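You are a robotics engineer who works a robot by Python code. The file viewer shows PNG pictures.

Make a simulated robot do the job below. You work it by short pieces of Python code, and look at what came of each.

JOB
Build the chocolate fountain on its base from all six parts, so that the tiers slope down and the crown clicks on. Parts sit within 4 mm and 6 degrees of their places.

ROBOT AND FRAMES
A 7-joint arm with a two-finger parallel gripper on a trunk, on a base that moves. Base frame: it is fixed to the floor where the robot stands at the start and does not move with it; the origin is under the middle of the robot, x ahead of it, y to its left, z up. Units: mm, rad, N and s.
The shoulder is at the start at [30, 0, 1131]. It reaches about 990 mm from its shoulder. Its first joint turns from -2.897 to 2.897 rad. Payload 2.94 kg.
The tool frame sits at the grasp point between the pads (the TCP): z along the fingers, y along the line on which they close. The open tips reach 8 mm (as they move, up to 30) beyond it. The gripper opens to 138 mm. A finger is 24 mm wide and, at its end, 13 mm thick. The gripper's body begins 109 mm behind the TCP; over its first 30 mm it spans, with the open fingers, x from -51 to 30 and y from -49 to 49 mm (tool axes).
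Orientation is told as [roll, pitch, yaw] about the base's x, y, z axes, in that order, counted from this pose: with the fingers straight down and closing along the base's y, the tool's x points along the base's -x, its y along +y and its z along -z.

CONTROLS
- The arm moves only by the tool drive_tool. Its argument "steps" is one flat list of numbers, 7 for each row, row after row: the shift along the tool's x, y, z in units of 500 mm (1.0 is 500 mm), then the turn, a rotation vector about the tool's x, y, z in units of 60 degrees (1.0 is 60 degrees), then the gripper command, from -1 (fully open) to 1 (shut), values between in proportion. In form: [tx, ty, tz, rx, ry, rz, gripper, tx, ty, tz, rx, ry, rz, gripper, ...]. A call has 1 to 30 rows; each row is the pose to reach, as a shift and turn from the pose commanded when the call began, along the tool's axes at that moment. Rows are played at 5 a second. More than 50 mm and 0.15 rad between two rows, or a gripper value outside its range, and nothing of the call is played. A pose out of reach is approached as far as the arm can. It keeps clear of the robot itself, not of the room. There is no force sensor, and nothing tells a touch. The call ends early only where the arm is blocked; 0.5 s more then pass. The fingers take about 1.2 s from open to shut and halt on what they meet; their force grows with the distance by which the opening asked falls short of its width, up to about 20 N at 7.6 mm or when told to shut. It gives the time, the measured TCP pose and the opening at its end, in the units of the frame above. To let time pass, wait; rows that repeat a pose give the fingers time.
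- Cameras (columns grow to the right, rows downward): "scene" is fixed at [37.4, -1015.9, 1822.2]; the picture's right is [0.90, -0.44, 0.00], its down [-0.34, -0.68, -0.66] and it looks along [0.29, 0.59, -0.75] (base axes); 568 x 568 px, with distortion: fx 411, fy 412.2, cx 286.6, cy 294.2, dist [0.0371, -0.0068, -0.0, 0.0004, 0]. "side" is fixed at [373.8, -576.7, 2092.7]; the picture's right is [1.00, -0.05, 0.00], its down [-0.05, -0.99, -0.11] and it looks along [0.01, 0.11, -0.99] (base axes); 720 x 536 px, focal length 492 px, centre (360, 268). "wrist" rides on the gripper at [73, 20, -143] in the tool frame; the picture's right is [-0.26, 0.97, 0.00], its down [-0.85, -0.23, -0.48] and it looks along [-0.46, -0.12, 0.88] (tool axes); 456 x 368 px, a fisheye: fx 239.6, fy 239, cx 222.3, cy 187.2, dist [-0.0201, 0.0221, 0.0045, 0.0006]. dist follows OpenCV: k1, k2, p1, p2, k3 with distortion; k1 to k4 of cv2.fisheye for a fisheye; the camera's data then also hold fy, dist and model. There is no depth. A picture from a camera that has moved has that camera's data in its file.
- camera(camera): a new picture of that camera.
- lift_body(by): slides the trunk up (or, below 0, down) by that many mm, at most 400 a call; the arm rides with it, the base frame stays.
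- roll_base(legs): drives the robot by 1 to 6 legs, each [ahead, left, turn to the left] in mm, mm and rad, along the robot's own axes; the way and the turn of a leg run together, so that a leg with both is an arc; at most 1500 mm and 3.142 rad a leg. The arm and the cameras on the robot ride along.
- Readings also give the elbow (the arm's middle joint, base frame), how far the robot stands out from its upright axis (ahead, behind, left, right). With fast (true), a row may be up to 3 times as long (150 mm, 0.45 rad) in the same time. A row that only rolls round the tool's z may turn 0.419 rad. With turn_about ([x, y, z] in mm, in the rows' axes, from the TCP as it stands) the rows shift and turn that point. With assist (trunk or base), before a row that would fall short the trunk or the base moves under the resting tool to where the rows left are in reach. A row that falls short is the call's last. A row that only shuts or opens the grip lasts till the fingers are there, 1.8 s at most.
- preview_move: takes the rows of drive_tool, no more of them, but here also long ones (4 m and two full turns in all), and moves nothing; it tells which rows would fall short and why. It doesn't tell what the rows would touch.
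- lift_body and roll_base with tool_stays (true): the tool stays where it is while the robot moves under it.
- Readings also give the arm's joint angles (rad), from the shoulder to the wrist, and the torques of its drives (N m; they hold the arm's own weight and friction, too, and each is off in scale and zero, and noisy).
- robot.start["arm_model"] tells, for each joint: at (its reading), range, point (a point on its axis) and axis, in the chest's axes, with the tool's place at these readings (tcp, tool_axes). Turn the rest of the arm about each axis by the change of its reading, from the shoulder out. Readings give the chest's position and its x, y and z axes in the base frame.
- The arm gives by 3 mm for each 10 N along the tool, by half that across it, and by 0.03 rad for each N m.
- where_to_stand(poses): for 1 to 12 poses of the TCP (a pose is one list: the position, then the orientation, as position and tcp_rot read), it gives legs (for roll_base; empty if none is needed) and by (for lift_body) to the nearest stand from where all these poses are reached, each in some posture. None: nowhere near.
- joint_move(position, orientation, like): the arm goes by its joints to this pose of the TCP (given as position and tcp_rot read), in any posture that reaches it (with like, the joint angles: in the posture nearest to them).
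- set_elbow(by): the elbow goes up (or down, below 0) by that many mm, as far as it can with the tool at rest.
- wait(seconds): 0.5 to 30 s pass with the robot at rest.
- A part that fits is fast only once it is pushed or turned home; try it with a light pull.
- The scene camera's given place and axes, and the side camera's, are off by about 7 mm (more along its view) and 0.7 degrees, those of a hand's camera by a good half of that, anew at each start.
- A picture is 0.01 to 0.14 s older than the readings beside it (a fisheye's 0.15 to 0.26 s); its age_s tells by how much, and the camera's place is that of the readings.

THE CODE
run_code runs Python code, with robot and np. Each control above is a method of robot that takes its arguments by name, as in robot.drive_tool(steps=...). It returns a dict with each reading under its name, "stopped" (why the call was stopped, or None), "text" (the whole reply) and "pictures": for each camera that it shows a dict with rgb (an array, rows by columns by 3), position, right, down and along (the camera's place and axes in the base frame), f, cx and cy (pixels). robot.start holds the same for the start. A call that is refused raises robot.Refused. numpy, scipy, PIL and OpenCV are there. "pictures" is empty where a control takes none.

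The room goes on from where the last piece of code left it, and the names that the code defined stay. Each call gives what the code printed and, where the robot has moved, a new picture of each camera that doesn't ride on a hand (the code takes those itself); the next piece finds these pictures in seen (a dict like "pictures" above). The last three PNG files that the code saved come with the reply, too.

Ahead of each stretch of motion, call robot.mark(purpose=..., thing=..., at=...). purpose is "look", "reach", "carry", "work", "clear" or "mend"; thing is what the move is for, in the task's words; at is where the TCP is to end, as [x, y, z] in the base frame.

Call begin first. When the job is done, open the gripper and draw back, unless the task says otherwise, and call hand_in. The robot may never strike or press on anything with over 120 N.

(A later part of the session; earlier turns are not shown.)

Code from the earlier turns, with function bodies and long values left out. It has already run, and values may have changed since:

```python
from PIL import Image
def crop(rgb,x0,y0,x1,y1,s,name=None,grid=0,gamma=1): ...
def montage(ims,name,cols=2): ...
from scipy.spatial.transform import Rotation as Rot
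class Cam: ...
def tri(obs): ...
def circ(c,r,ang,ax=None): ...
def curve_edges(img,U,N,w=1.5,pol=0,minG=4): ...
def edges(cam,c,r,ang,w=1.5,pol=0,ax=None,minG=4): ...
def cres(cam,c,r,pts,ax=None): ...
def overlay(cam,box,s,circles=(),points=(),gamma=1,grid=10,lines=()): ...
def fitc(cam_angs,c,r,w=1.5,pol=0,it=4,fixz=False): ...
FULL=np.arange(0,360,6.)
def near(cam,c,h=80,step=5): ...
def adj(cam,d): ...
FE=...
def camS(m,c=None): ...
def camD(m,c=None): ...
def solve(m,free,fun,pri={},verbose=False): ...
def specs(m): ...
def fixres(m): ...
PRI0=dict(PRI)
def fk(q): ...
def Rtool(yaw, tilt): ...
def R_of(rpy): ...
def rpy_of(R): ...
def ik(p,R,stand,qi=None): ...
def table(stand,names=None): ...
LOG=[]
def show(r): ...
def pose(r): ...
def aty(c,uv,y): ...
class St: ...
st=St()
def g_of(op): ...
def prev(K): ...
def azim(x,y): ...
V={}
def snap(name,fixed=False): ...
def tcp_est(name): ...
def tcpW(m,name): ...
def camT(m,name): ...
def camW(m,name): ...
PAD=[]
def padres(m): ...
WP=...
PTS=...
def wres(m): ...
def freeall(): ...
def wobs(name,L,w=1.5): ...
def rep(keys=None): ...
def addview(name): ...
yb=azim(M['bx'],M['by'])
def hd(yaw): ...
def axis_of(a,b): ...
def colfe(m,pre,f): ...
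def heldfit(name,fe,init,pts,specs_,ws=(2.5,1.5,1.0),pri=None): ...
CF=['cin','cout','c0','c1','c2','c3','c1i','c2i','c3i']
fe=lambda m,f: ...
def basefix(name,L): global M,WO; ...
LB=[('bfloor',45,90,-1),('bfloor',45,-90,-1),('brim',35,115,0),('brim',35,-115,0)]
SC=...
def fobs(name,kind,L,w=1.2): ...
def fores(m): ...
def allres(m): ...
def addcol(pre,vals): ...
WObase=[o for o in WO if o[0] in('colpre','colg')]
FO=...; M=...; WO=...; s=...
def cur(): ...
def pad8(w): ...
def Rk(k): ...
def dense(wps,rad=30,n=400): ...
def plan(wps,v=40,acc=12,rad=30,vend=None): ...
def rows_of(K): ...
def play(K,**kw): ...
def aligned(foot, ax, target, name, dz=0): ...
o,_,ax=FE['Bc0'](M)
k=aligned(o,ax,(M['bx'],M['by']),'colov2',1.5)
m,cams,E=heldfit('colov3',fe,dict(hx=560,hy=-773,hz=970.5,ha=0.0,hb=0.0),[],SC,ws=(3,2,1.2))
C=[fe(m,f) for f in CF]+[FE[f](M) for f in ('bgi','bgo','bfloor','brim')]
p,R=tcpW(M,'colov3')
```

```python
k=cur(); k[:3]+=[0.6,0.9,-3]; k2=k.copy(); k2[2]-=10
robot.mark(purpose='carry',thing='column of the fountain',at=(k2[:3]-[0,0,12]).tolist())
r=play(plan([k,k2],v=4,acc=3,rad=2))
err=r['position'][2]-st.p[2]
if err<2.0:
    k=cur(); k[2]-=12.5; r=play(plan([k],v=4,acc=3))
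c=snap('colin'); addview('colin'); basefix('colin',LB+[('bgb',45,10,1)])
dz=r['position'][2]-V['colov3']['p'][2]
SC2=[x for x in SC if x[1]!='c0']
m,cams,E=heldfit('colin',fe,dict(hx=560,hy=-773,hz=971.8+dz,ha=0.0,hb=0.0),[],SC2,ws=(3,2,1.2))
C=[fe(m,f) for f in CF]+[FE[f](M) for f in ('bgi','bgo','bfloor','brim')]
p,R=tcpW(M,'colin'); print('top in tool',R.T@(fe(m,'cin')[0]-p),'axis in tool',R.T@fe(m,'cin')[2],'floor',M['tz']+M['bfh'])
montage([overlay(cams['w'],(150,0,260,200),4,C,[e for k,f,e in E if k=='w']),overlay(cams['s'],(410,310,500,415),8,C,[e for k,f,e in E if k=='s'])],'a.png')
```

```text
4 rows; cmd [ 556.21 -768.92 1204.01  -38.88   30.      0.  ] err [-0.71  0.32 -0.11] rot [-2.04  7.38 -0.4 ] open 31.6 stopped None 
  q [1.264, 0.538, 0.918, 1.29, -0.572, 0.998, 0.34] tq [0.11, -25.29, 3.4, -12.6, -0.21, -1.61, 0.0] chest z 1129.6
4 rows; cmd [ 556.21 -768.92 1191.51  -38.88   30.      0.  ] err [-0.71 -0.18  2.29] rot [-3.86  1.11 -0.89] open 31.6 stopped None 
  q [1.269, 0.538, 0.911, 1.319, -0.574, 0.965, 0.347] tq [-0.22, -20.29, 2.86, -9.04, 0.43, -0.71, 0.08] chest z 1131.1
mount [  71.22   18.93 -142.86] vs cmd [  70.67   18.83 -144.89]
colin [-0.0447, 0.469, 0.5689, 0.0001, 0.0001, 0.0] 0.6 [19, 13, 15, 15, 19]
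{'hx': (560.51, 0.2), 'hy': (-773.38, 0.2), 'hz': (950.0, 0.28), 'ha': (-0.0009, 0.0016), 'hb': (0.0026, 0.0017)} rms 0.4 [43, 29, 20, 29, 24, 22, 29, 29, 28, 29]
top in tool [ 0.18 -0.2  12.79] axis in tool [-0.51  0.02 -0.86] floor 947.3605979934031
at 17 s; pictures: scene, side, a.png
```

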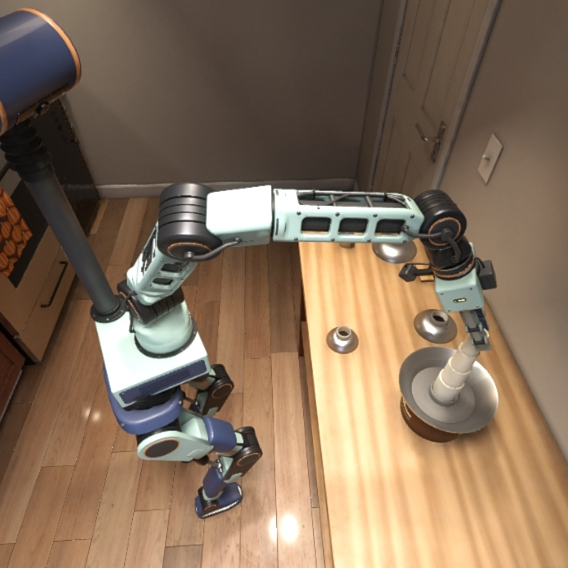

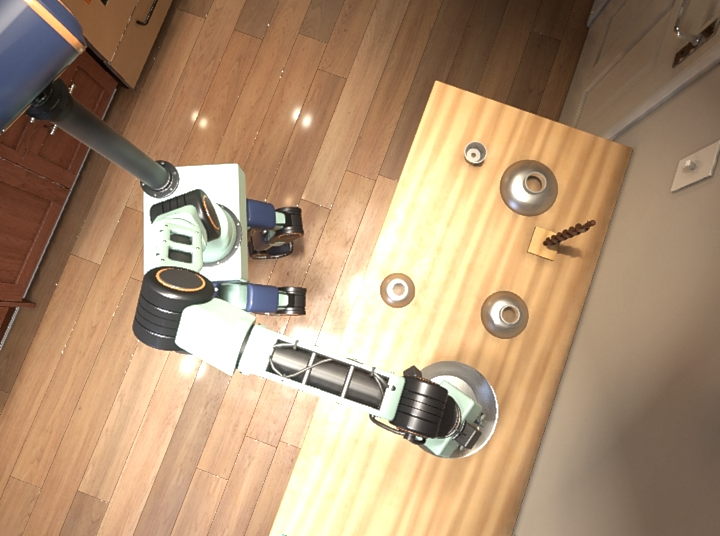

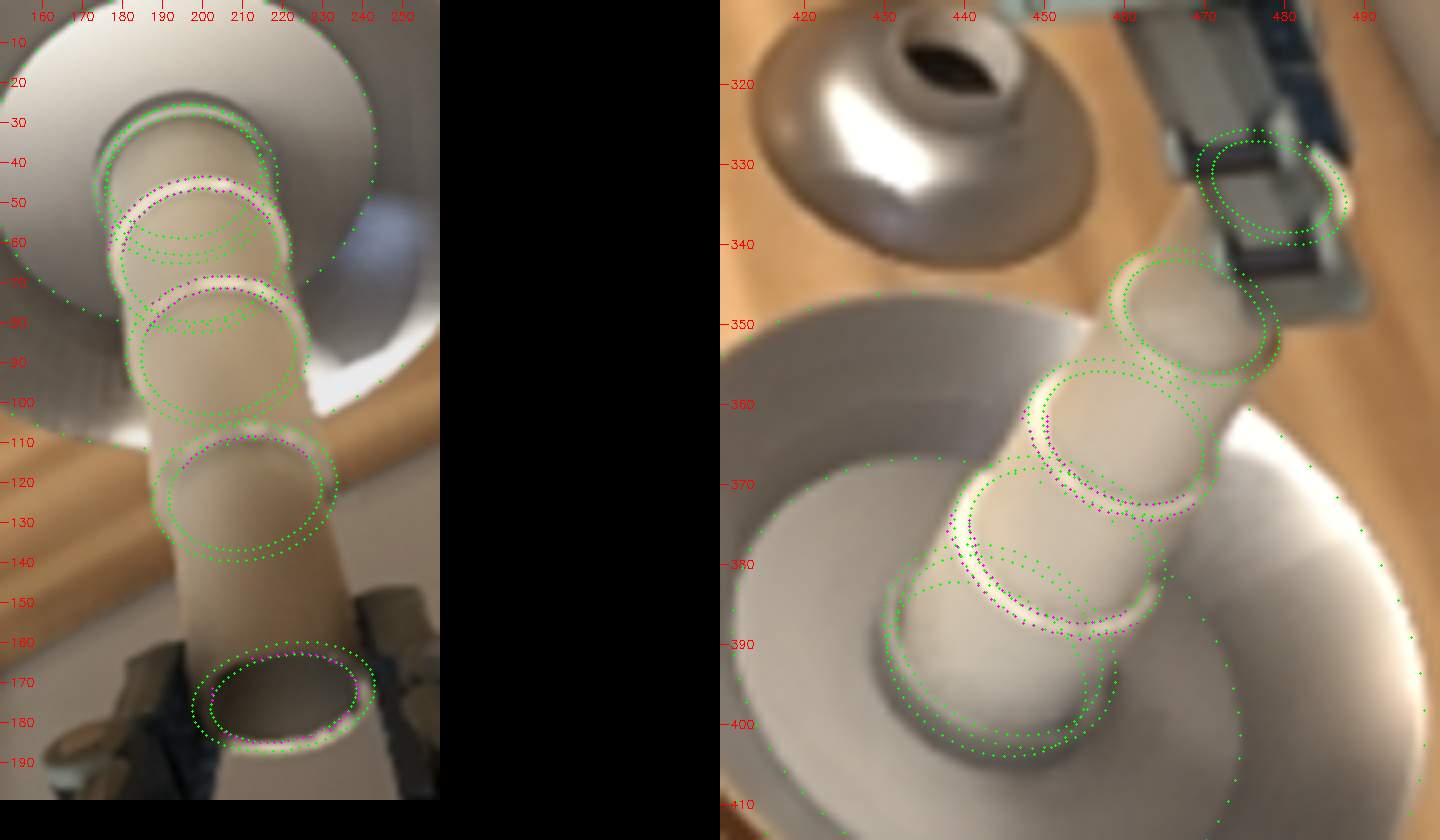

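```python
robot.mark(purpose='clear',thing='column of the fountain',at=(st.p+[0,0,92]).tolist())
k=cur(); k[2]+=2; k[5]=44; k2=k.copy(); k2[5]=60
play([k,k2])
def lift(by,**kw):
    z0=st.r['position'][2]; r=robot.lift_body(by=by,**kw); st.r=r
    if not kw.get('tool_stays'): st.p=st.p+[0,0,by]
    p,R=pose(r); LOG.append((cur(),r)); print('lift err',p-st.p,1000*Rot.from_matrix(R@st.R.T).as_rotvec(),r['stopped'],r['chest position'],r['stands out'])
lift(90)
c=snap('colup'); addview('colup')
ya=azim(M['ax'],M['ay']); GA=np.array([M['ax'],M['ay'],M['tz']+M['ah']-2])-6*hd(ya); PreA=GA-75*Rtool(ya,35)[:,2]
K=plan([np.r_[(st.p[:2]+PreA[:2])/2+[15,-10],1262,(yb+ya)/2,32.5,55],np.r_[PreA,ya,35,50]],v=44,rad=150); prev(K); print(K[:,:3])
robot.mark(purpose='reach',thing='auger of the fountain',at=PreA.tolist())
play(K); c=snap('augpre'); addview('augpre')
c=camW(M,'augpre'); C=[f(M) for n,f in FE.items() if n[0] in 'tk']
Image.fromarray(overlay(c,(0,0,456,260),3,C,lines=[((M['ax'],M['ay'],M['tz']+8),(M['ax'],M['ay'],M['tz']+M['ah']))])).save('a.png')
Image.fromarray(crop(c.rgb,170,10,270,190,7,grid=10,gamma=0.7)).save('b.png')
```

```text
2 rows; cmd [ 556.21 -768.92 1193.51  -38.88   30.     60.  ] err [ 0.29  0.22 -0.81] rot [-4.53  1.66 -1.4 ] open 60.0 stopped None 
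  q [1.267, 0.538, 0.909, 1.325, -0.574, 0.958, 0.349] tq [-0.05, -22.97, 3.08, -11.25, -0.17, -1.18, 0.04] chest z 1131.0
lift err [ 0.09 -0.38 -2.11] [-4.53  1.66 -1.4 ] None [9.6, -353.3, 1219.7] [593.0, 283.0, 283.0, 464.0]
mount [  71.45   19.36 -142.66] vs cmd [  72.5    19.64 -140.48]
15 every row is in reach
[[ 560.67 -763.16 1282.81]
 [ 571.79 -748.77 1281.05]
 [ 589.27 -726.18 1278.28]
 [ 612.08 -696.65 1274.62]
 [ 635.09 -665.98 1270.1 ]
 [ 657.33 -634.91 1264.39]
 [ 678.76 -603.49 1257.48]
 [ 699.38 -571.75 1249.41]
 [ 719.14 -539.74 1240.16]
 [ 738.02 -507.49 1229.75]
 [ 756.03 -475.05 1218.23]
 [ 773.12 -443.45 1206.54]
 [ 786.2  -419.28 1197.6 ]
 [ 794.53 -403.89 1191.9 ]
 [ 797.86 -397.73 1189.62]]
15 rows; cmd [ 797.86 -397.73 1189.62   -3.3    35.     50.  ] err [ 0.14  0.03 -0.92] rot [-0.71  1.91  2.06] open 51.1 stopped None 
  q [0.508, 0.855, 0.888, 1.147, -0.901, 0.845, 0.468] tq [0.13, -29.49, 4.22, -10.42, -0.3, -1.22, 0.07] chest z 1220.9
mount [  72.48   18.78 -141.27] vs cmd [  72.67   18.58 -140.58]
at 23 s; pictures: scene, side, a.png, b.png
```

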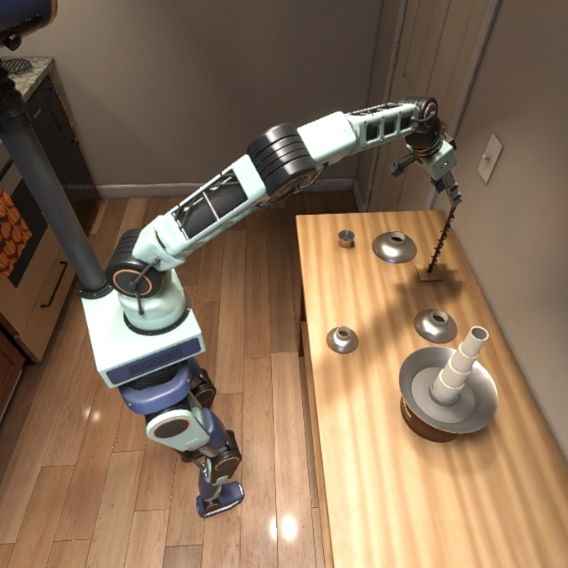

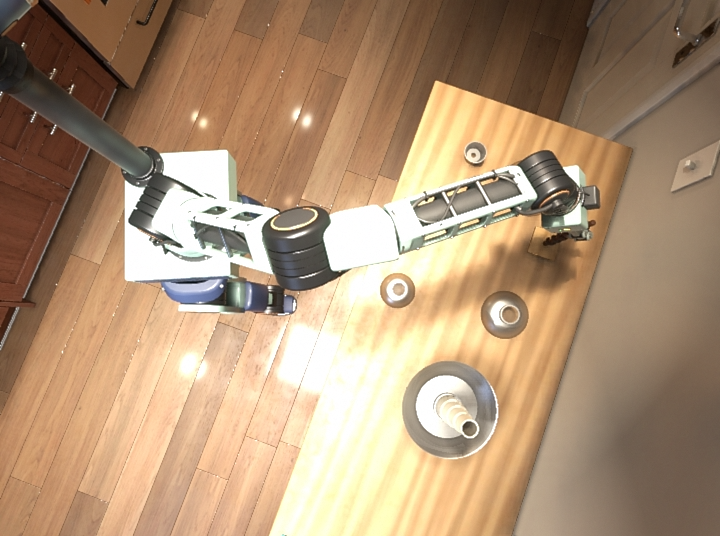

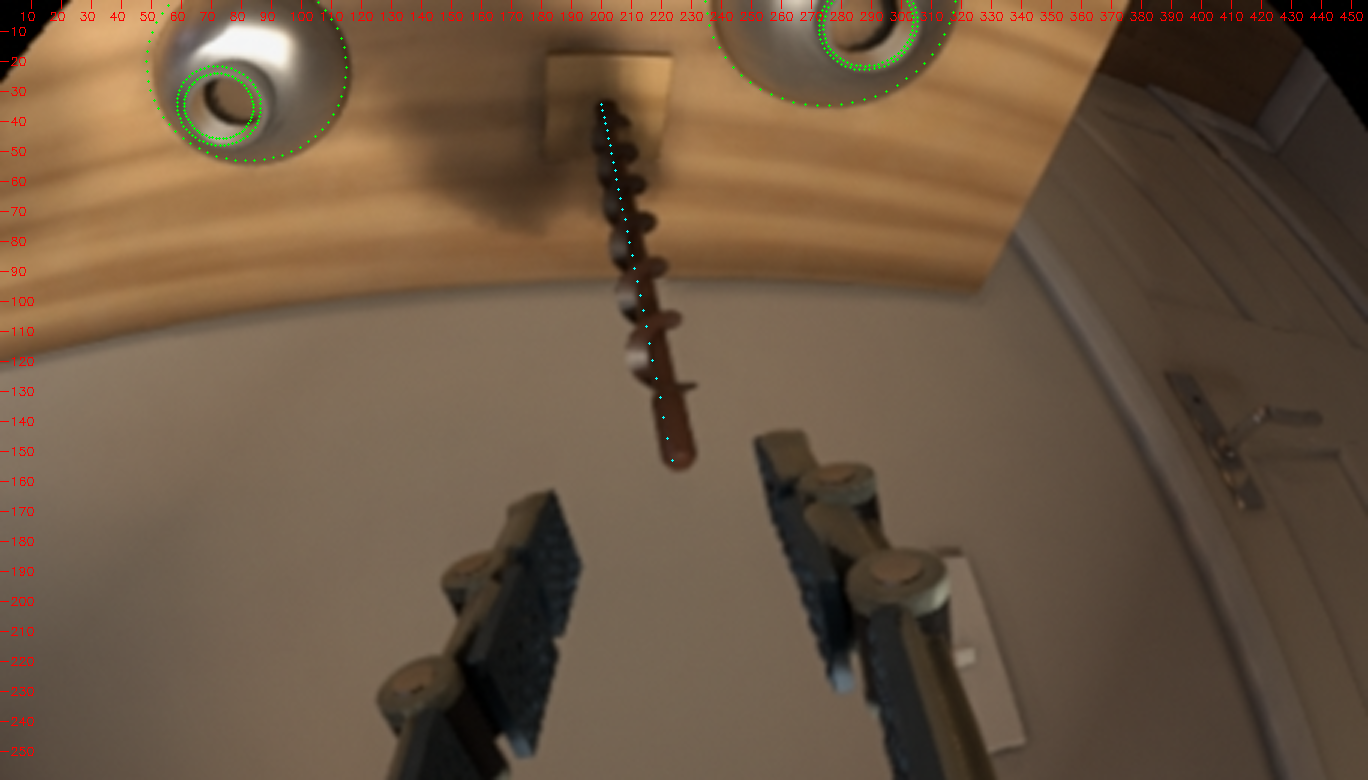

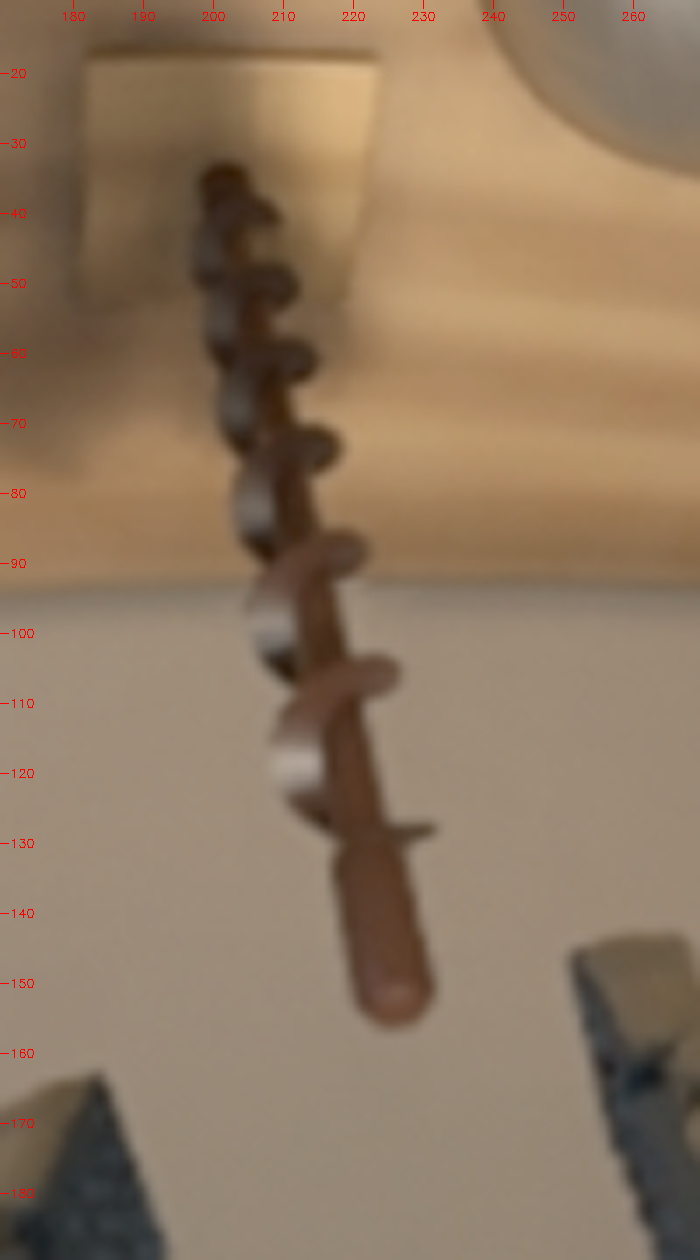

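```python
PTS[0]=('s',(454.1,204.8),lambda m:(m['ax'],m['ay'],m['tz']+m['ah']-5.6)); PTS[1]=('d',(592.5,222.3),lambda m:(m['ax'],m['ay'],m['tz']+m['ah']-5.6))
M['sth']=8.; PRI0['sth']=(8,2)
PTS[2]=('s',(429,270.7),lambda m:(m['ax2'],m['ay2'],m['tz']+m['sth']+1)); PTS[3]=('d',(544.8,243),lambda m:(m['ax2'],m['ay2'],m['tz']+m['sth']+1))
M['ax2']=M['ax'];M['ay2']=M['ay'];PRI0['ax2']=(M['ax'],10);PRI0['ay2']=(M['ay'],10); M['ah']=272; PRI0['ah']=(272,10)
WP+=[('augpre',(225.8,150.6),lambda m:(m['ax'],m['ay'],m['tz']+m['ah']-5.6),0.4),('augpre',(201.5,36),lambda m:(m['ax2'],m['ay2'],m['tz']+m['sth']),0.7)]
addcol('C',(560.5,-773.3,950,0,0))
WOk=list(WO); FOk=list(FO)
LT=[('t2rim',80,180,1),('t2rim',50,-70,1),('t2i',180,0,1),('t2o',100,0,-1),('t1rim',70,180,1)]
for w_ in (2.5,1.2):
    WO=WOk+wobs('augpre',[('t2rim',60,150,1),('t2rim',50,60,1),('t1rim',70,180,1)],w_)+wobs('colup',LB+[('Ccin',180,0,1),('Ccout',180,0,-1)]+[('C'+f,h,o,pl) for k,f,h,o,pl in SC2 if k=='w' and f!='cin'],w_)
    FO=FOk+fobs('augpre','s',[('Ccin',180,0,1),('Ccout',180,0,-1)]+[('C'+f,70,0,pl) for f,pl in (('c1',-1),('c2',-1),('c3',-1),('c1i',1),('c2i',1),('c3i',1))],w_)+fobs('augpre','d',[('Ccin',180,0,1),('Ccout',90,180,-1)],w_)
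    M,sd,s=solve(M,freeall(),allres,PRI0)
rep(); print(np.std(s.fun))
for n in ('colup','augpre'): print(n,[round(M[f'{n}_{i}'],4) for i in range(6)],'tcp-cmd',tcpW(M,n)[0]-V[n]['pc'])
C=[FE['C'+f](M) for f in CF]+[FE[f](M) for f in ('bgi','bgo','bfloor','brim')]
montage([overlay(camW(M,'colup'),(150,0,270,170),5,C,[e for n,f,e in WO if n=='colup']),overlay(camS(M,V['augpre']['scene']),(420,315,500,415),8,C),overlay(camD(M,V['augpre']['side']),(425,385,490,445),9,C)],'a.png',3)
c=camW(M,'augpre'); C=[f(M) for n,f in FE.items() if n[0] in 'tk']
Image.fromarray(overlay(c,(40,0,330,170),5,C,[e for n,f,e in WO if n=='augpre'],lines=[((M['ax2'],M['ay2'],M['tz']+8),(M['ax'],M['ay'],M['tz']+M['ah']))])).save('b.png')
```

```text
tz=858.9(2) bx=560.7(1) by=-773.7(0.9) bfh=87.93(0.5) bfr=69.7(0.2) brh=123.7(0.5) brr=105.3(0.3) bgh=104.6(0.6) bgi=27.79(0.3) bgo=31.44(0.1) bpr=77.4(0.3) pinh=103(1) cx=336.1(0.8) cy=-724.3(1) ch=234.6(0.7) cri=13.05(0.06) cr4=16.37(0.08) cr3=19.72(0.1) cr2=23.36(0.1) cr1=27.26(0.1) ch1=69.83(0.4) ch2=124.8(0.5) ch3=180.6(0.6) t1x=823.5(2) t1y=-252.1(1) t1r=75.04(0.3) t1h=50.79(0.9) t1i=24.5(3) t1o=27.01(0.2) t2x=734.5(1) t2y=-573.1(0.8) t2r=60.26(0.2) t2h=46.53(1) t2i=19.27(0.2) t2o=23.46(0.2) t3x=470.6(1) t3y=-498.4(0.9) t3r=44.45(0.2) t3h=42.83(1) t3i=15.24(0.7) t3o=20.88(0.7) kx=683(2) ky=-165.1(1) kh=44.29(1) kr=25.53(0.4) kfh=21.23(2) kfr=17.49(0.3) khr=6.166(0.2) kbr=17.55(1) ax=849.6(2) ay=-399.6(1) ah=271.2(1) s0=6.863(1) s1=-3.545(2) s2=-8.145(2) s3=-0.002966(0.001) s4=0.003456(0.001) s5=0.003858(0.002) d0=2.687(2) d1=2.217(2) d2=1.977(2) d3=-0.002497(0.001) d4=0.002529(0.002) d5=0.0009748(0.002) w0=-3.451(0.4) w1=0.5559(0.4) w2=1.311(2) w3=-0.0005404(0.002) w4=0.005811(0.001) w5=0.002882(0.002) ph=11.16(0.2) tip138=5.269(2) tip70=24.13(2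) dl=34.15(1) pl0=40.04(1) pl1=72.59(1) Ax=554.8(1) Ay=-777.6(1) Az=967.5(2) Aa=0.02329(0.002) Ab=0.01881(0.002) Bx=554(1) By=-775.5(1) Bz=968.6(2) Ba=0.02378(0.002) Bb=0.0119(0.002) sth=9.834(2) ax2=848.8(2) ay2=-400.1(1) Cx=560.9(1) Cy=-773.9(1) Cz=949.7(2) Ca=-0.0006769(0.002) Cb=0.0008003(0.002)
0.5507356161099973
colup [-0.0058, -0.2477, -0.0231, -0.0001, -0.0001, -0.0] tcp-cmd [-0.   -0.62 -1.68]
augpre [-1.1925, -0.6282, -1.0561, -0.0001, 0.0006, -0.0046] tcp-cmd [-1.2  -0.96 -2.19]
at 23 s; pictures: a.png, b.png
```

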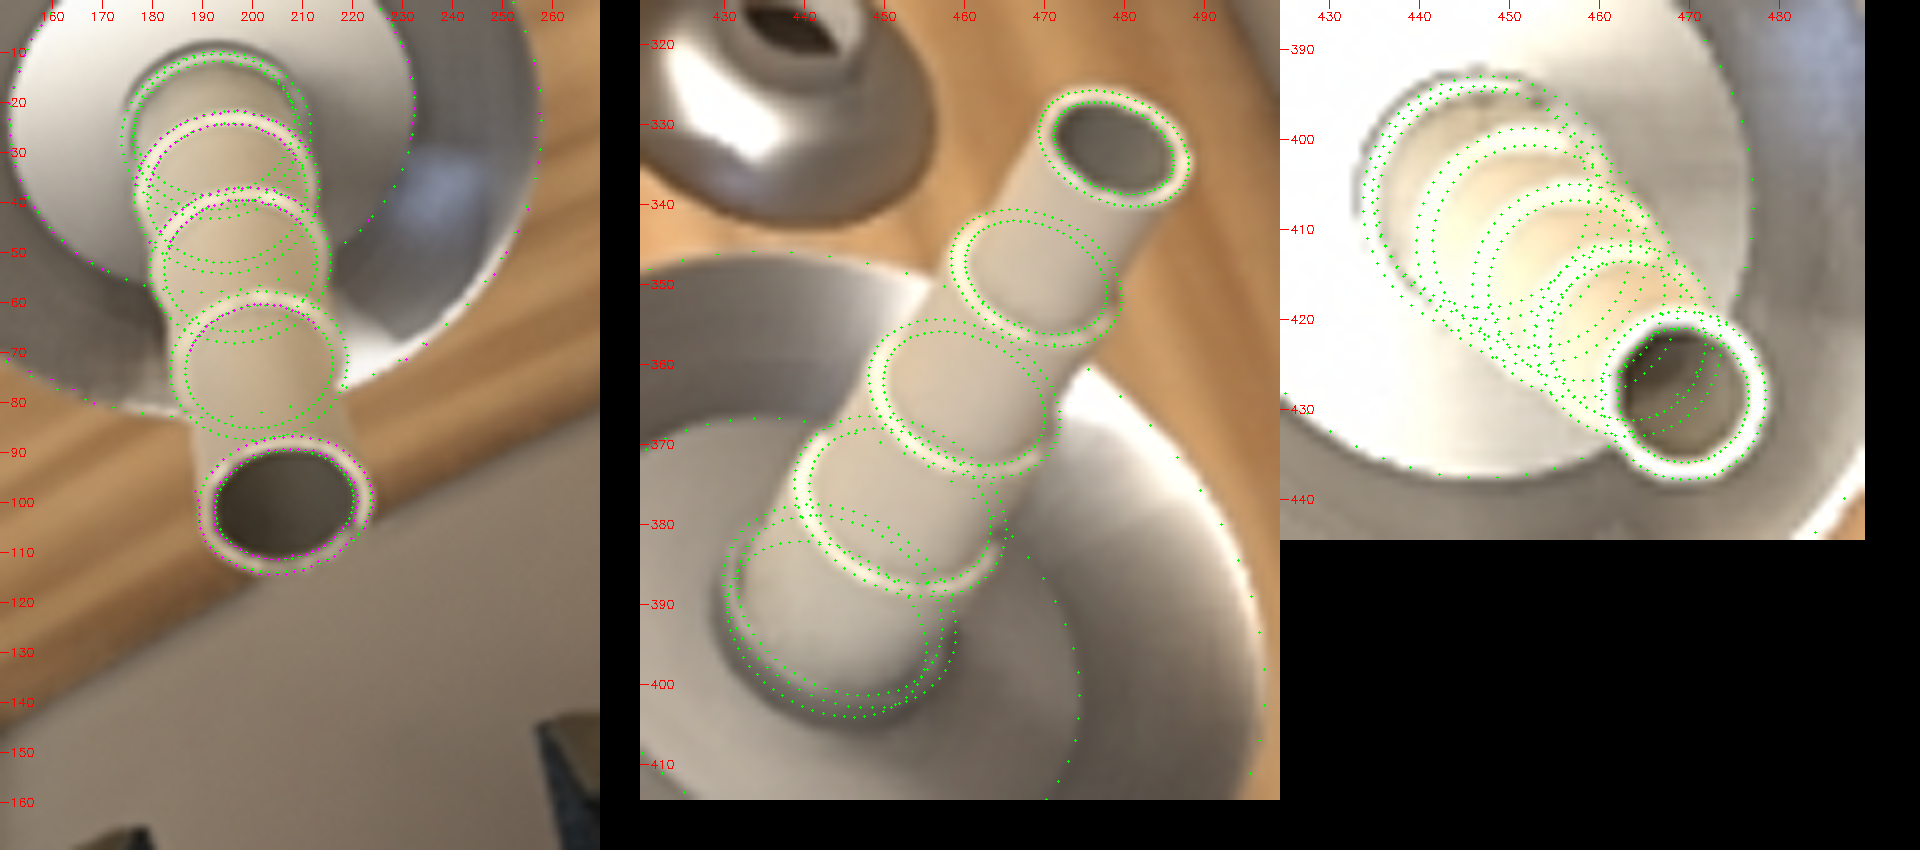

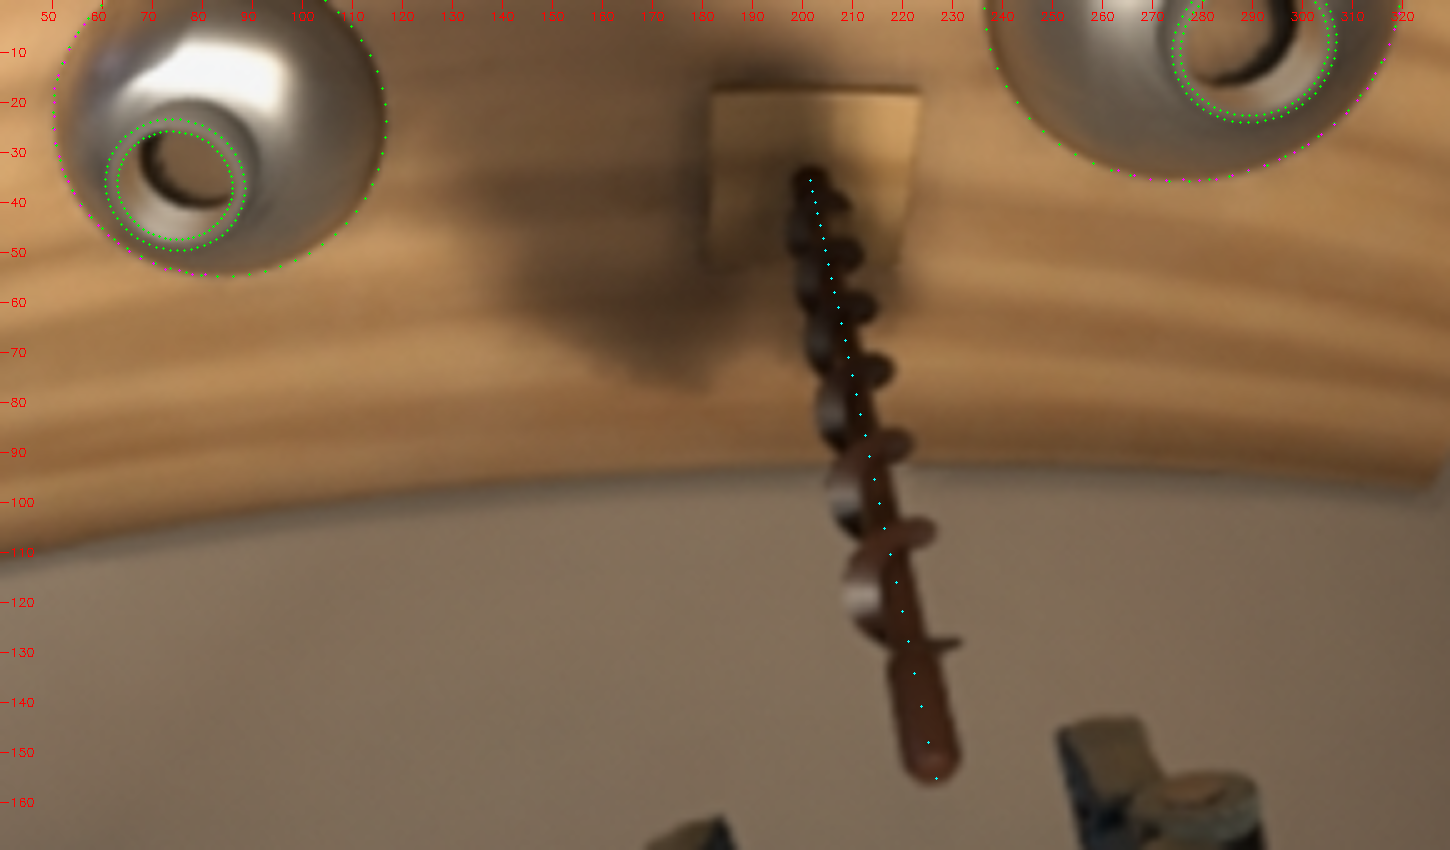

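```python
GA=np.array([M['ax'],M['ay'],1137.3])-7*hd(ya)-np.array([-0.8,-0.7,-1.3])
robot.mark(purpose='reach',thing='auger of the fountain',at=GA.tolist())
play(plan([np.r_[GA,ya,35,34]],v=22,acc=9)); c=snap('augg'); addview('augg')
c=camW(M,'augg')
Image.fromarray(overlay(c,(160,10,290,230),6,[],lines=[((M['ax2'],M['ay2'],M['tz']+8),(M['ax'],M['ay'],M['tz']+M['ah']))],gamma=0.7)).save('b.png')
```

```text
5 rows; cmd [ 843.46 -398.49 1138.6    -3.3    35.     34.  ] err [0.74 1.29 0.3 ] rot [-4.91  0.13  3.19] open 34.0 stopped None 
  q [0.396, 1.023, 0.831, 0.935, -0.929, 0.843, 0.41] tq [0.13, -33.64, 3.54, -9.75, -0.44, -1.36, 0.09] chest z 1220.9
mount [  73.48   17.96 -141.92] vs cmd [  72.88   19.2  -141.73]
at 25 s; pictures: scene, side, b.png
```

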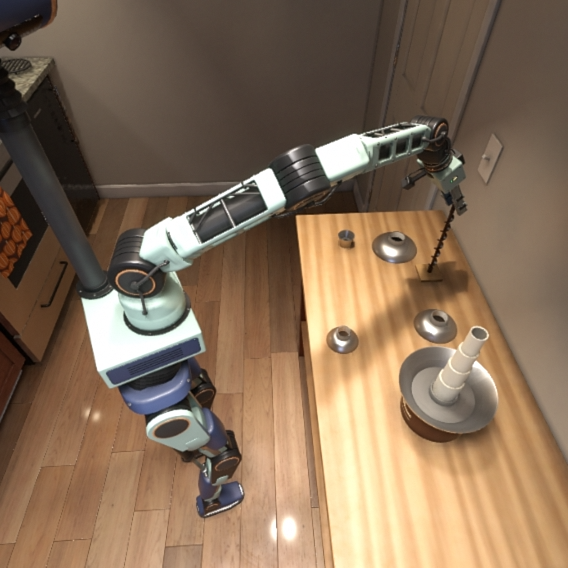

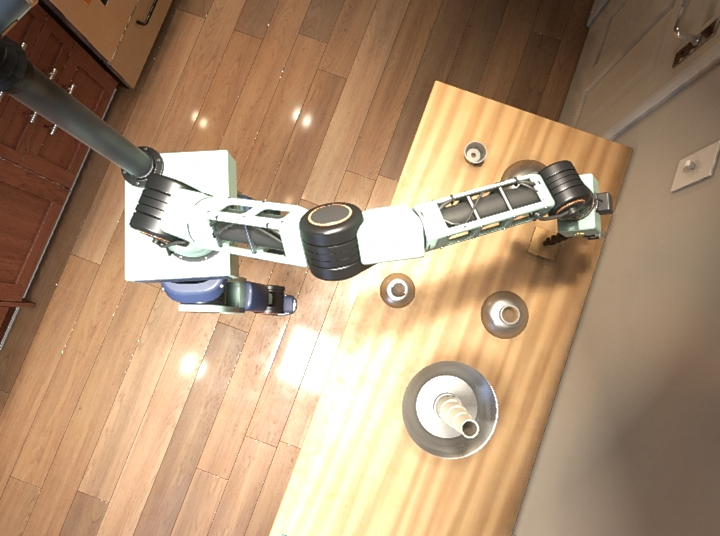

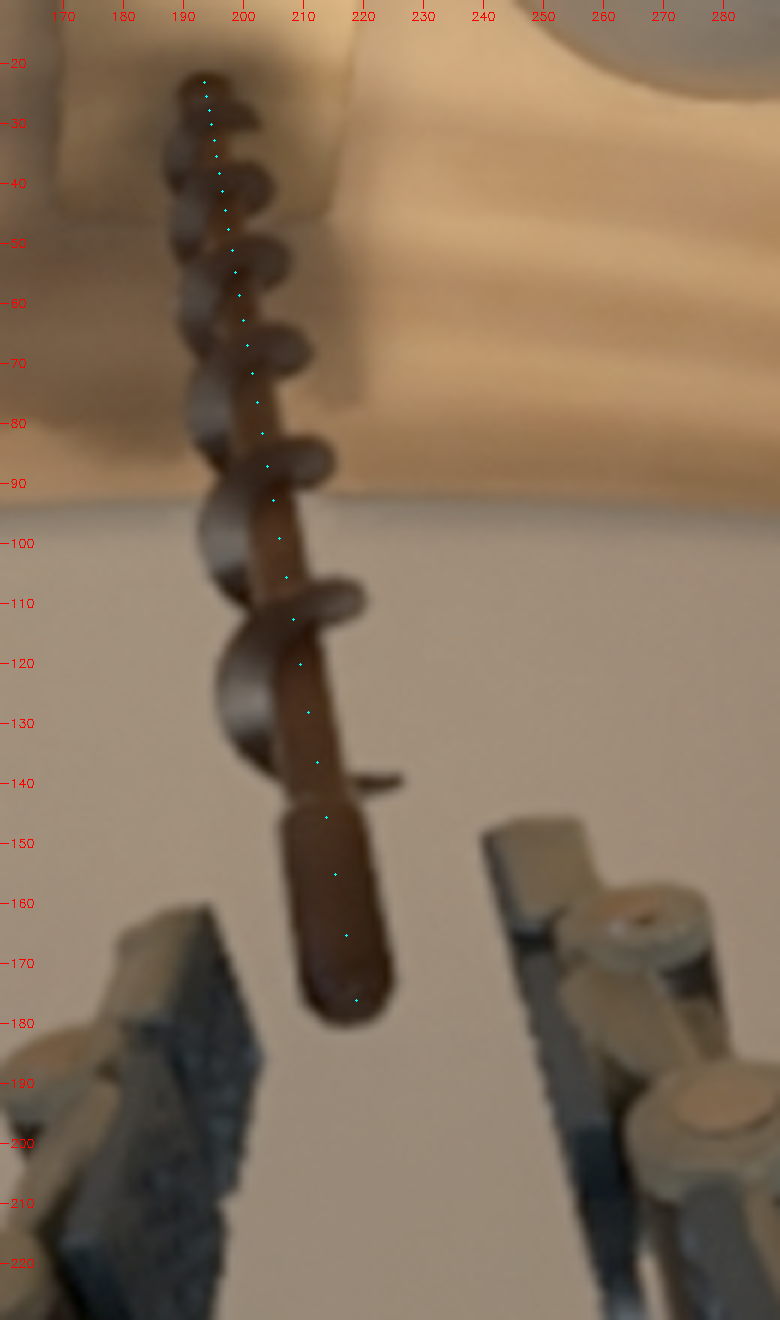

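```python
M['tip34']=27.; PRI0['tip34']=(27,5)
PAD+=[((194.3,160.5),1,-17,'tip34',0),((203.5,185.5),-1,-17,'tip34',0),((239.7,148.3),1,17,'tip34',0),((246.5,167.5),1,17,'tip34','dl')]
WP+=[('augg',(217.4,172.9),lambda m:(m['ax'],m['ay'],m['tz']+m['ah']-5.6),0.4),('augg',(193.5,25.5),lambda m:(m['ax2'],m['ay2'],m['tz']+m['sth']),0.7)]
WO+=wobs('augg',[('t1rim',50,180,1),('t2rim',60,140,1)],2.5)
M,sd,s=solve(M,freeall(),allres,PRI0); rep(['ax','ay','ah','ax2','ay2','sth','tz','tip34','w0','w1','w2'])
p,R=tcpW(M,'augg'); top=np.array([M['ax'],M['ay'],M['tz']+M['ah']-5.6]); print('sphere in tool',R.T@(top-p),'tcp-cmd',p-st.p,[round(M[f'augg_{i}'],4) for i in range(6)])
print('corner rel to top',p+R@np.array([12,0,M['tip34']+1.5])-top-[0,0,5.6])
```

```text
ax=850.6(2) ay=-400.3(0.8) ah=270.7(1) ax2=849.4(2) ay2=-400.6(1) sth=10.21(2) tz=859.3(2) tip34=23.98(2) w0=-3.497(0.4) w1=0.7453(0.4) w2=1.034(2)
sphere in tool [ 0.45 -2.32 14.72] tcp-cmd [-0.78  1.01 -1.89] [-0.9175, 0.3118, -1.9932, -0.0005, 0.0012, -0.0001]
corner rel to top [ -3.19   2.41 -21.05]
at 25 s; pictures: none, as the robot has not moved
```

```python
k=cur(); k[:3]+=-2.3*st.R[:,1]+2*hd(ya); k[5]=22; k2=k.copy(); k2[5]=0
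robot.mark(purpose='reach',thing='auger of the fountain',at=k[:3].tolist())
r=play([k,k2,k2,k2]); print(r['clock']); c=snap('augc'); addview('augc')
c=camW(M,'augc')
Image.fromarray(overlay(c,(160,10,290,230),6,[],lines=[((M['ax2'],M['ay2'],M['tz']+8),(M['ax'],M['ay'],M['tz']+M['ah']))],gamma=0.7)).save('b.png')
```

```text
4 rows; cmd [ 845.32 -400.9  1138.6    -3.3    35.      0.  ] err [-0.52  0.9  -0.4 ] rot [ 3.08 -3.32 -0.07] open 11.7 stopped None 
  q [0.403, 1.028, 0.834, 0.93, -0.923, 0.838, 0.401] tq [-0.07, -33.56, 3.58, -10.59, -0.39, -1.36, 0.04] chest z 1220.9
25.8
mount [  72.4    17.56 -141.38] vs cmd [  73.51   18.2  -141.2 ]
at 26 s; pictures: scene, side, b.png
```

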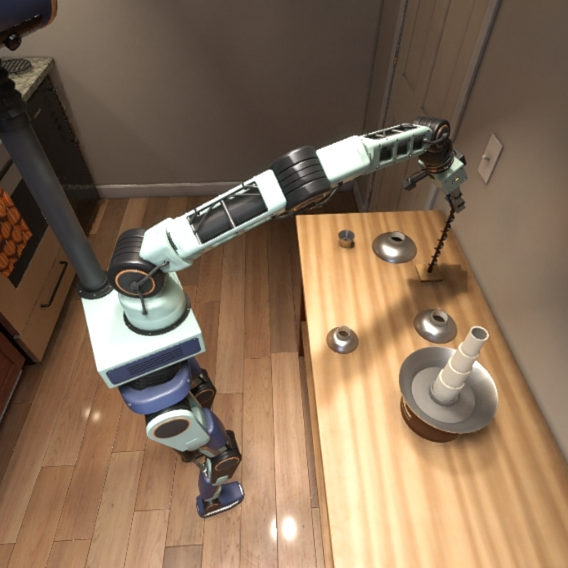

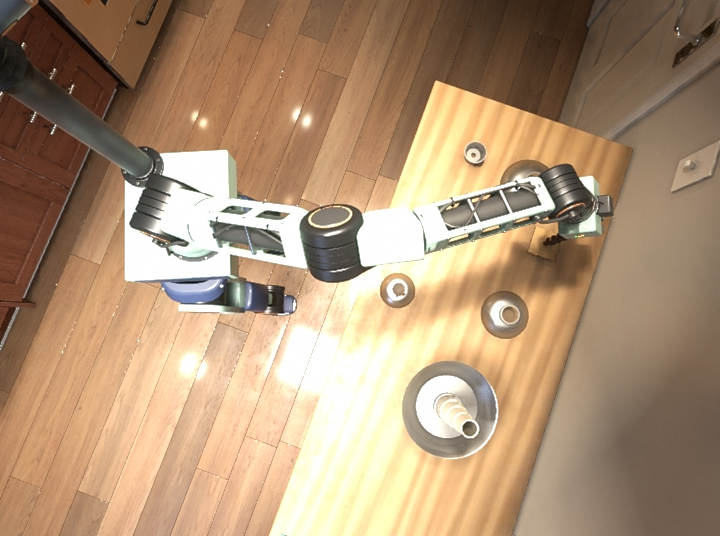

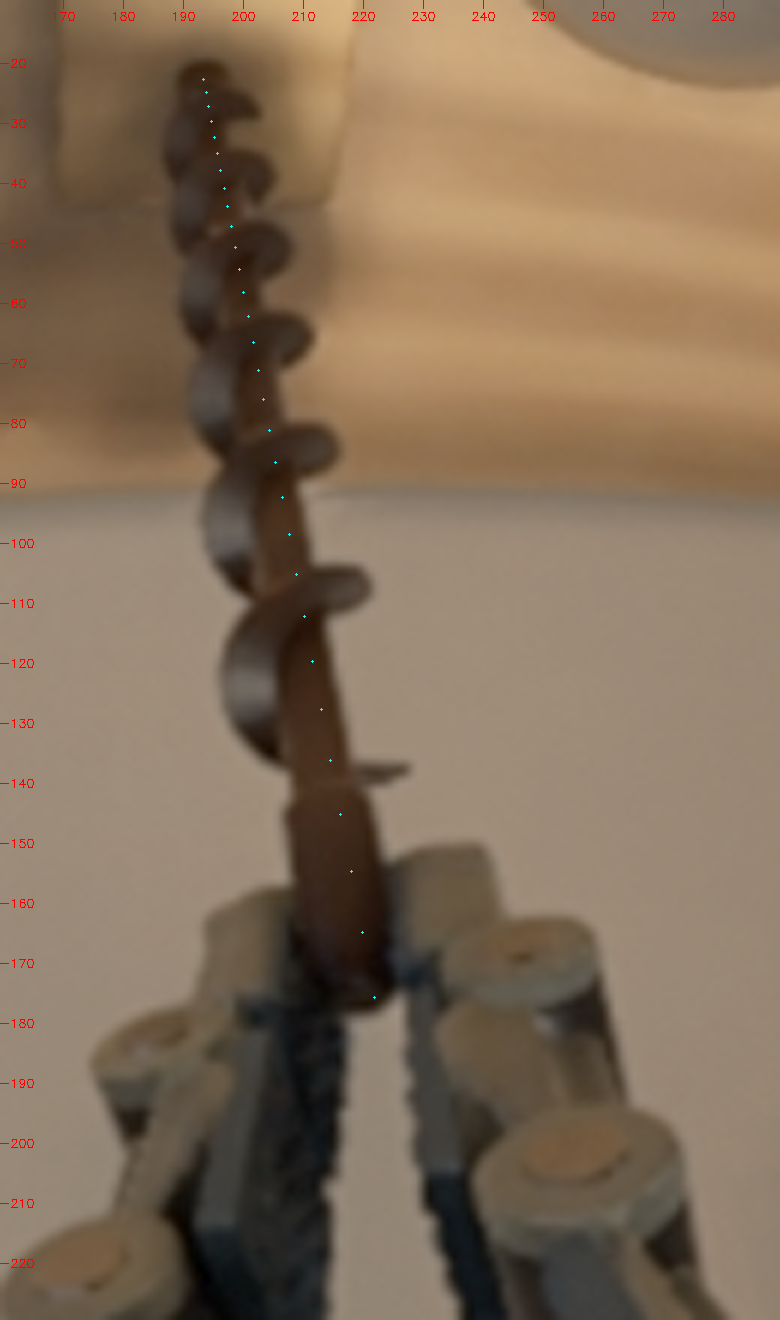

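```python
k=cur(); k[2]+=36
robot.mark(purpose='carry',thing='auger of the fountain',at=k[:3].tolist())
r=play(plan([k],v=12,acc=4,vend=8)); c=snap('augl'); addview('augl')
montage([crop(V['augc']['cam'].rgb,160,0,270,200,6,grid=10,gamma=0.7),crop(c.rgb,160,0,270,200,6,grid=10,gamma=0.7),crop(V['augl']['scene'].rgb,405,170,475,290,9,grid=10,gamma=0.7)],'b.png',3)
```

```text
5 rows; cmd [ 845.32 -400.9  1174.6    -3.3    35.      0.  ] err [ 0.58 -1.   -0.8 ] rot [-2.46  0.    1.91] open 11.7 stopped None 
  q [0.38, 1.007, 0.848, 0.852, -0.89, 0.922, 0.351] tq [-0.74, -33.34, 3.58, -10.41, -0.22, -1.33, 0.08] chest z 1220.9
mount [  72.43   20.3  -142.12] vs cmd [  72.45   19.26 -141.07]
at 27 s; pictures: scene, side, b.png
```

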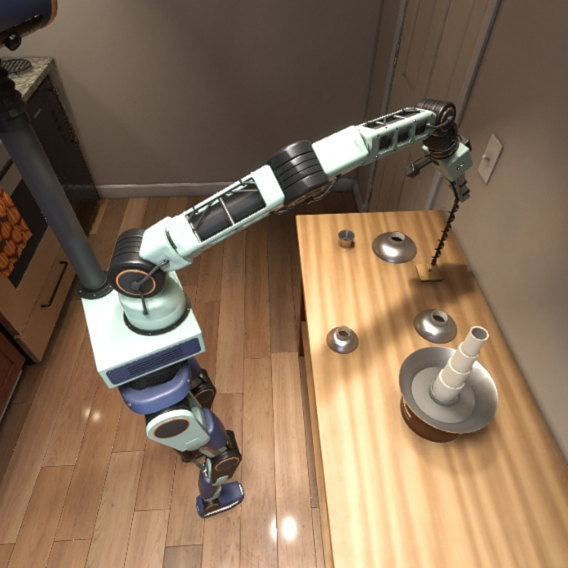

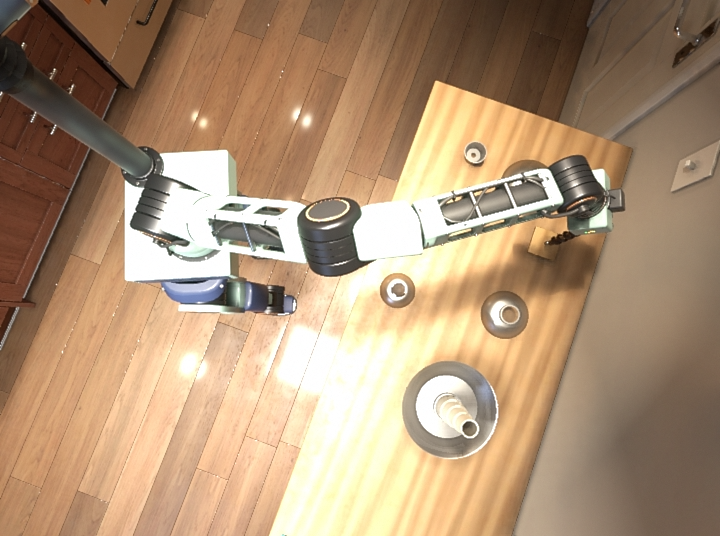

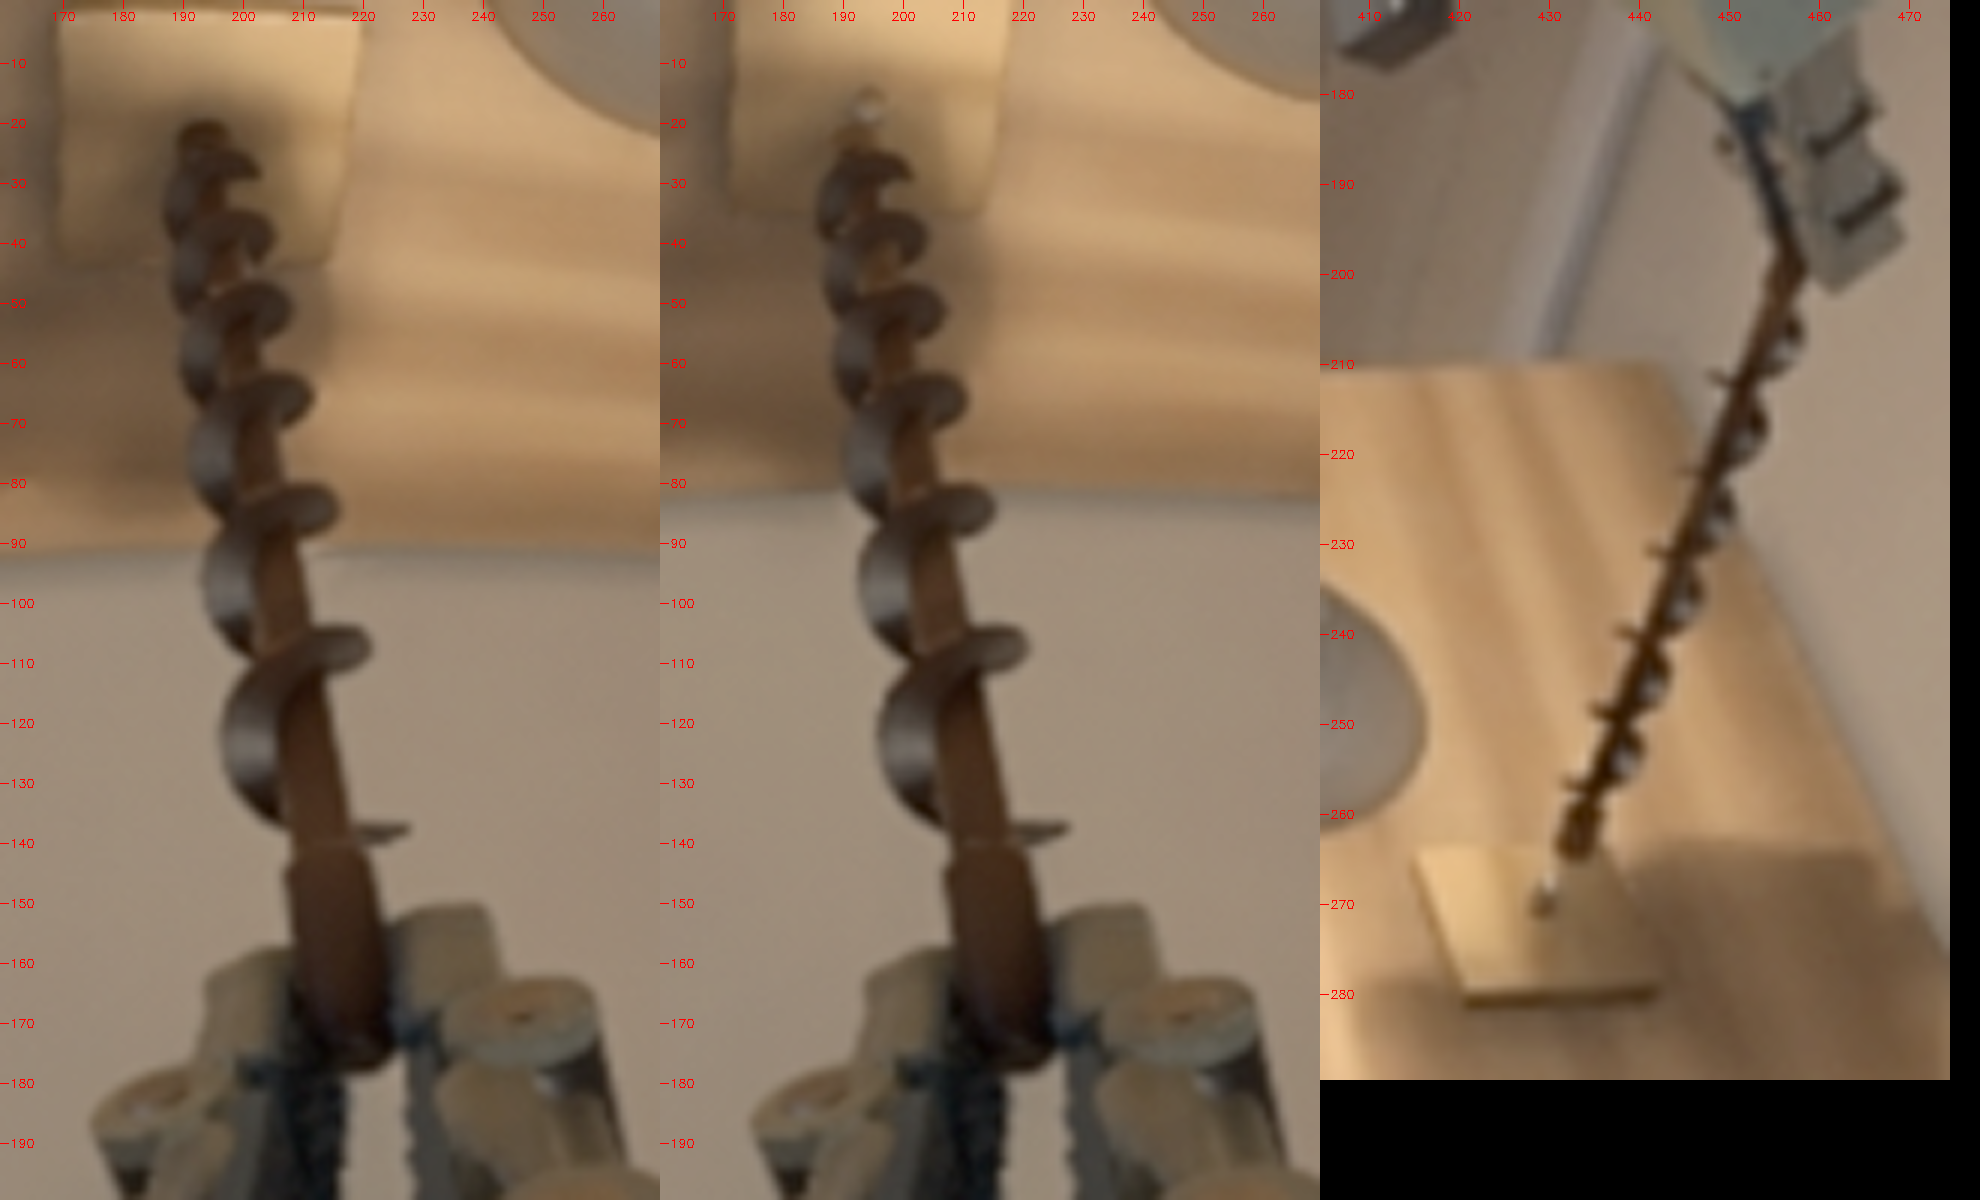

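```python
CT=FE['Ccin'](M)[0]; print(CT)
T=np.array([CT[0],CT[1],CT[2]+15+269.5])-7*hd(yb)
wps=[np.r_[815,-425,1240,-7,35,0],np.r_[640,-665,1455,-28,35,0],np.r_[T[0]+14,T[1]+17,T[2]+12,yb+2,35,0],np.r_[T,yb,35,0]]
K=plan(wps,v=34,acc=7,rad=[60,80,30],vend=4); prev(K); print(K[:,:4])
```

```text
[ 560.72 -773.82 1184.73]
24 every row is in reach
[[ 843.18 -402.61 1179.22   -3.56]
 [ 838.14 -406.61 1190.09   -4.18]
 [ 830.22 -413.37 1206.44   -5.14]
 [ 819.09 -424.26 1227.14   -6.49]
 [ 805.03 -440.11 1249.94   -8.19]
 [ 790.22 -459.01 1270.39   -9.97]
 [ 775.18 -479.61 1288.92  -11.78]
 [ 760.14 -500.24 1307.4   -13.58]
 [ 745.1  -520.87 1325.88  -15.39]
 [ 730.05 -541.5  1344.37  -17.19]
 [ 715.01 -562.13 1362.85  -19.  ]
 [ 699.96 -582.76 1381.33  -20.8 ]
 [ 684.92 -603.4  1399.81  -22.61]
 [ 669.79 -624.1  1418.12  -24.43]
 [ 653.99 -645.35 1434.88  -26.34]
 [ 637.32 -667.27 1449.38  -28.38]
 [ 620.22 -689.21 1460.81  -30.49]
 [ 604.36 -709.05 1468.22  -32.47]
 [ 590.42 -726.28 1473.39  -34.22]
 [ 578.63 -740.84 1476.87  -35.71]
 [ 569.   -752.67 1476.56  -36.98]
 [ 561.87 -761.39 1473.91  -37.95]
 [ 557.29 -766.96 1470.91  -38.59]
 [ 555.27 -769.42 1469.23  -38.88]]
at 27 s; pictures: scene, side
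```

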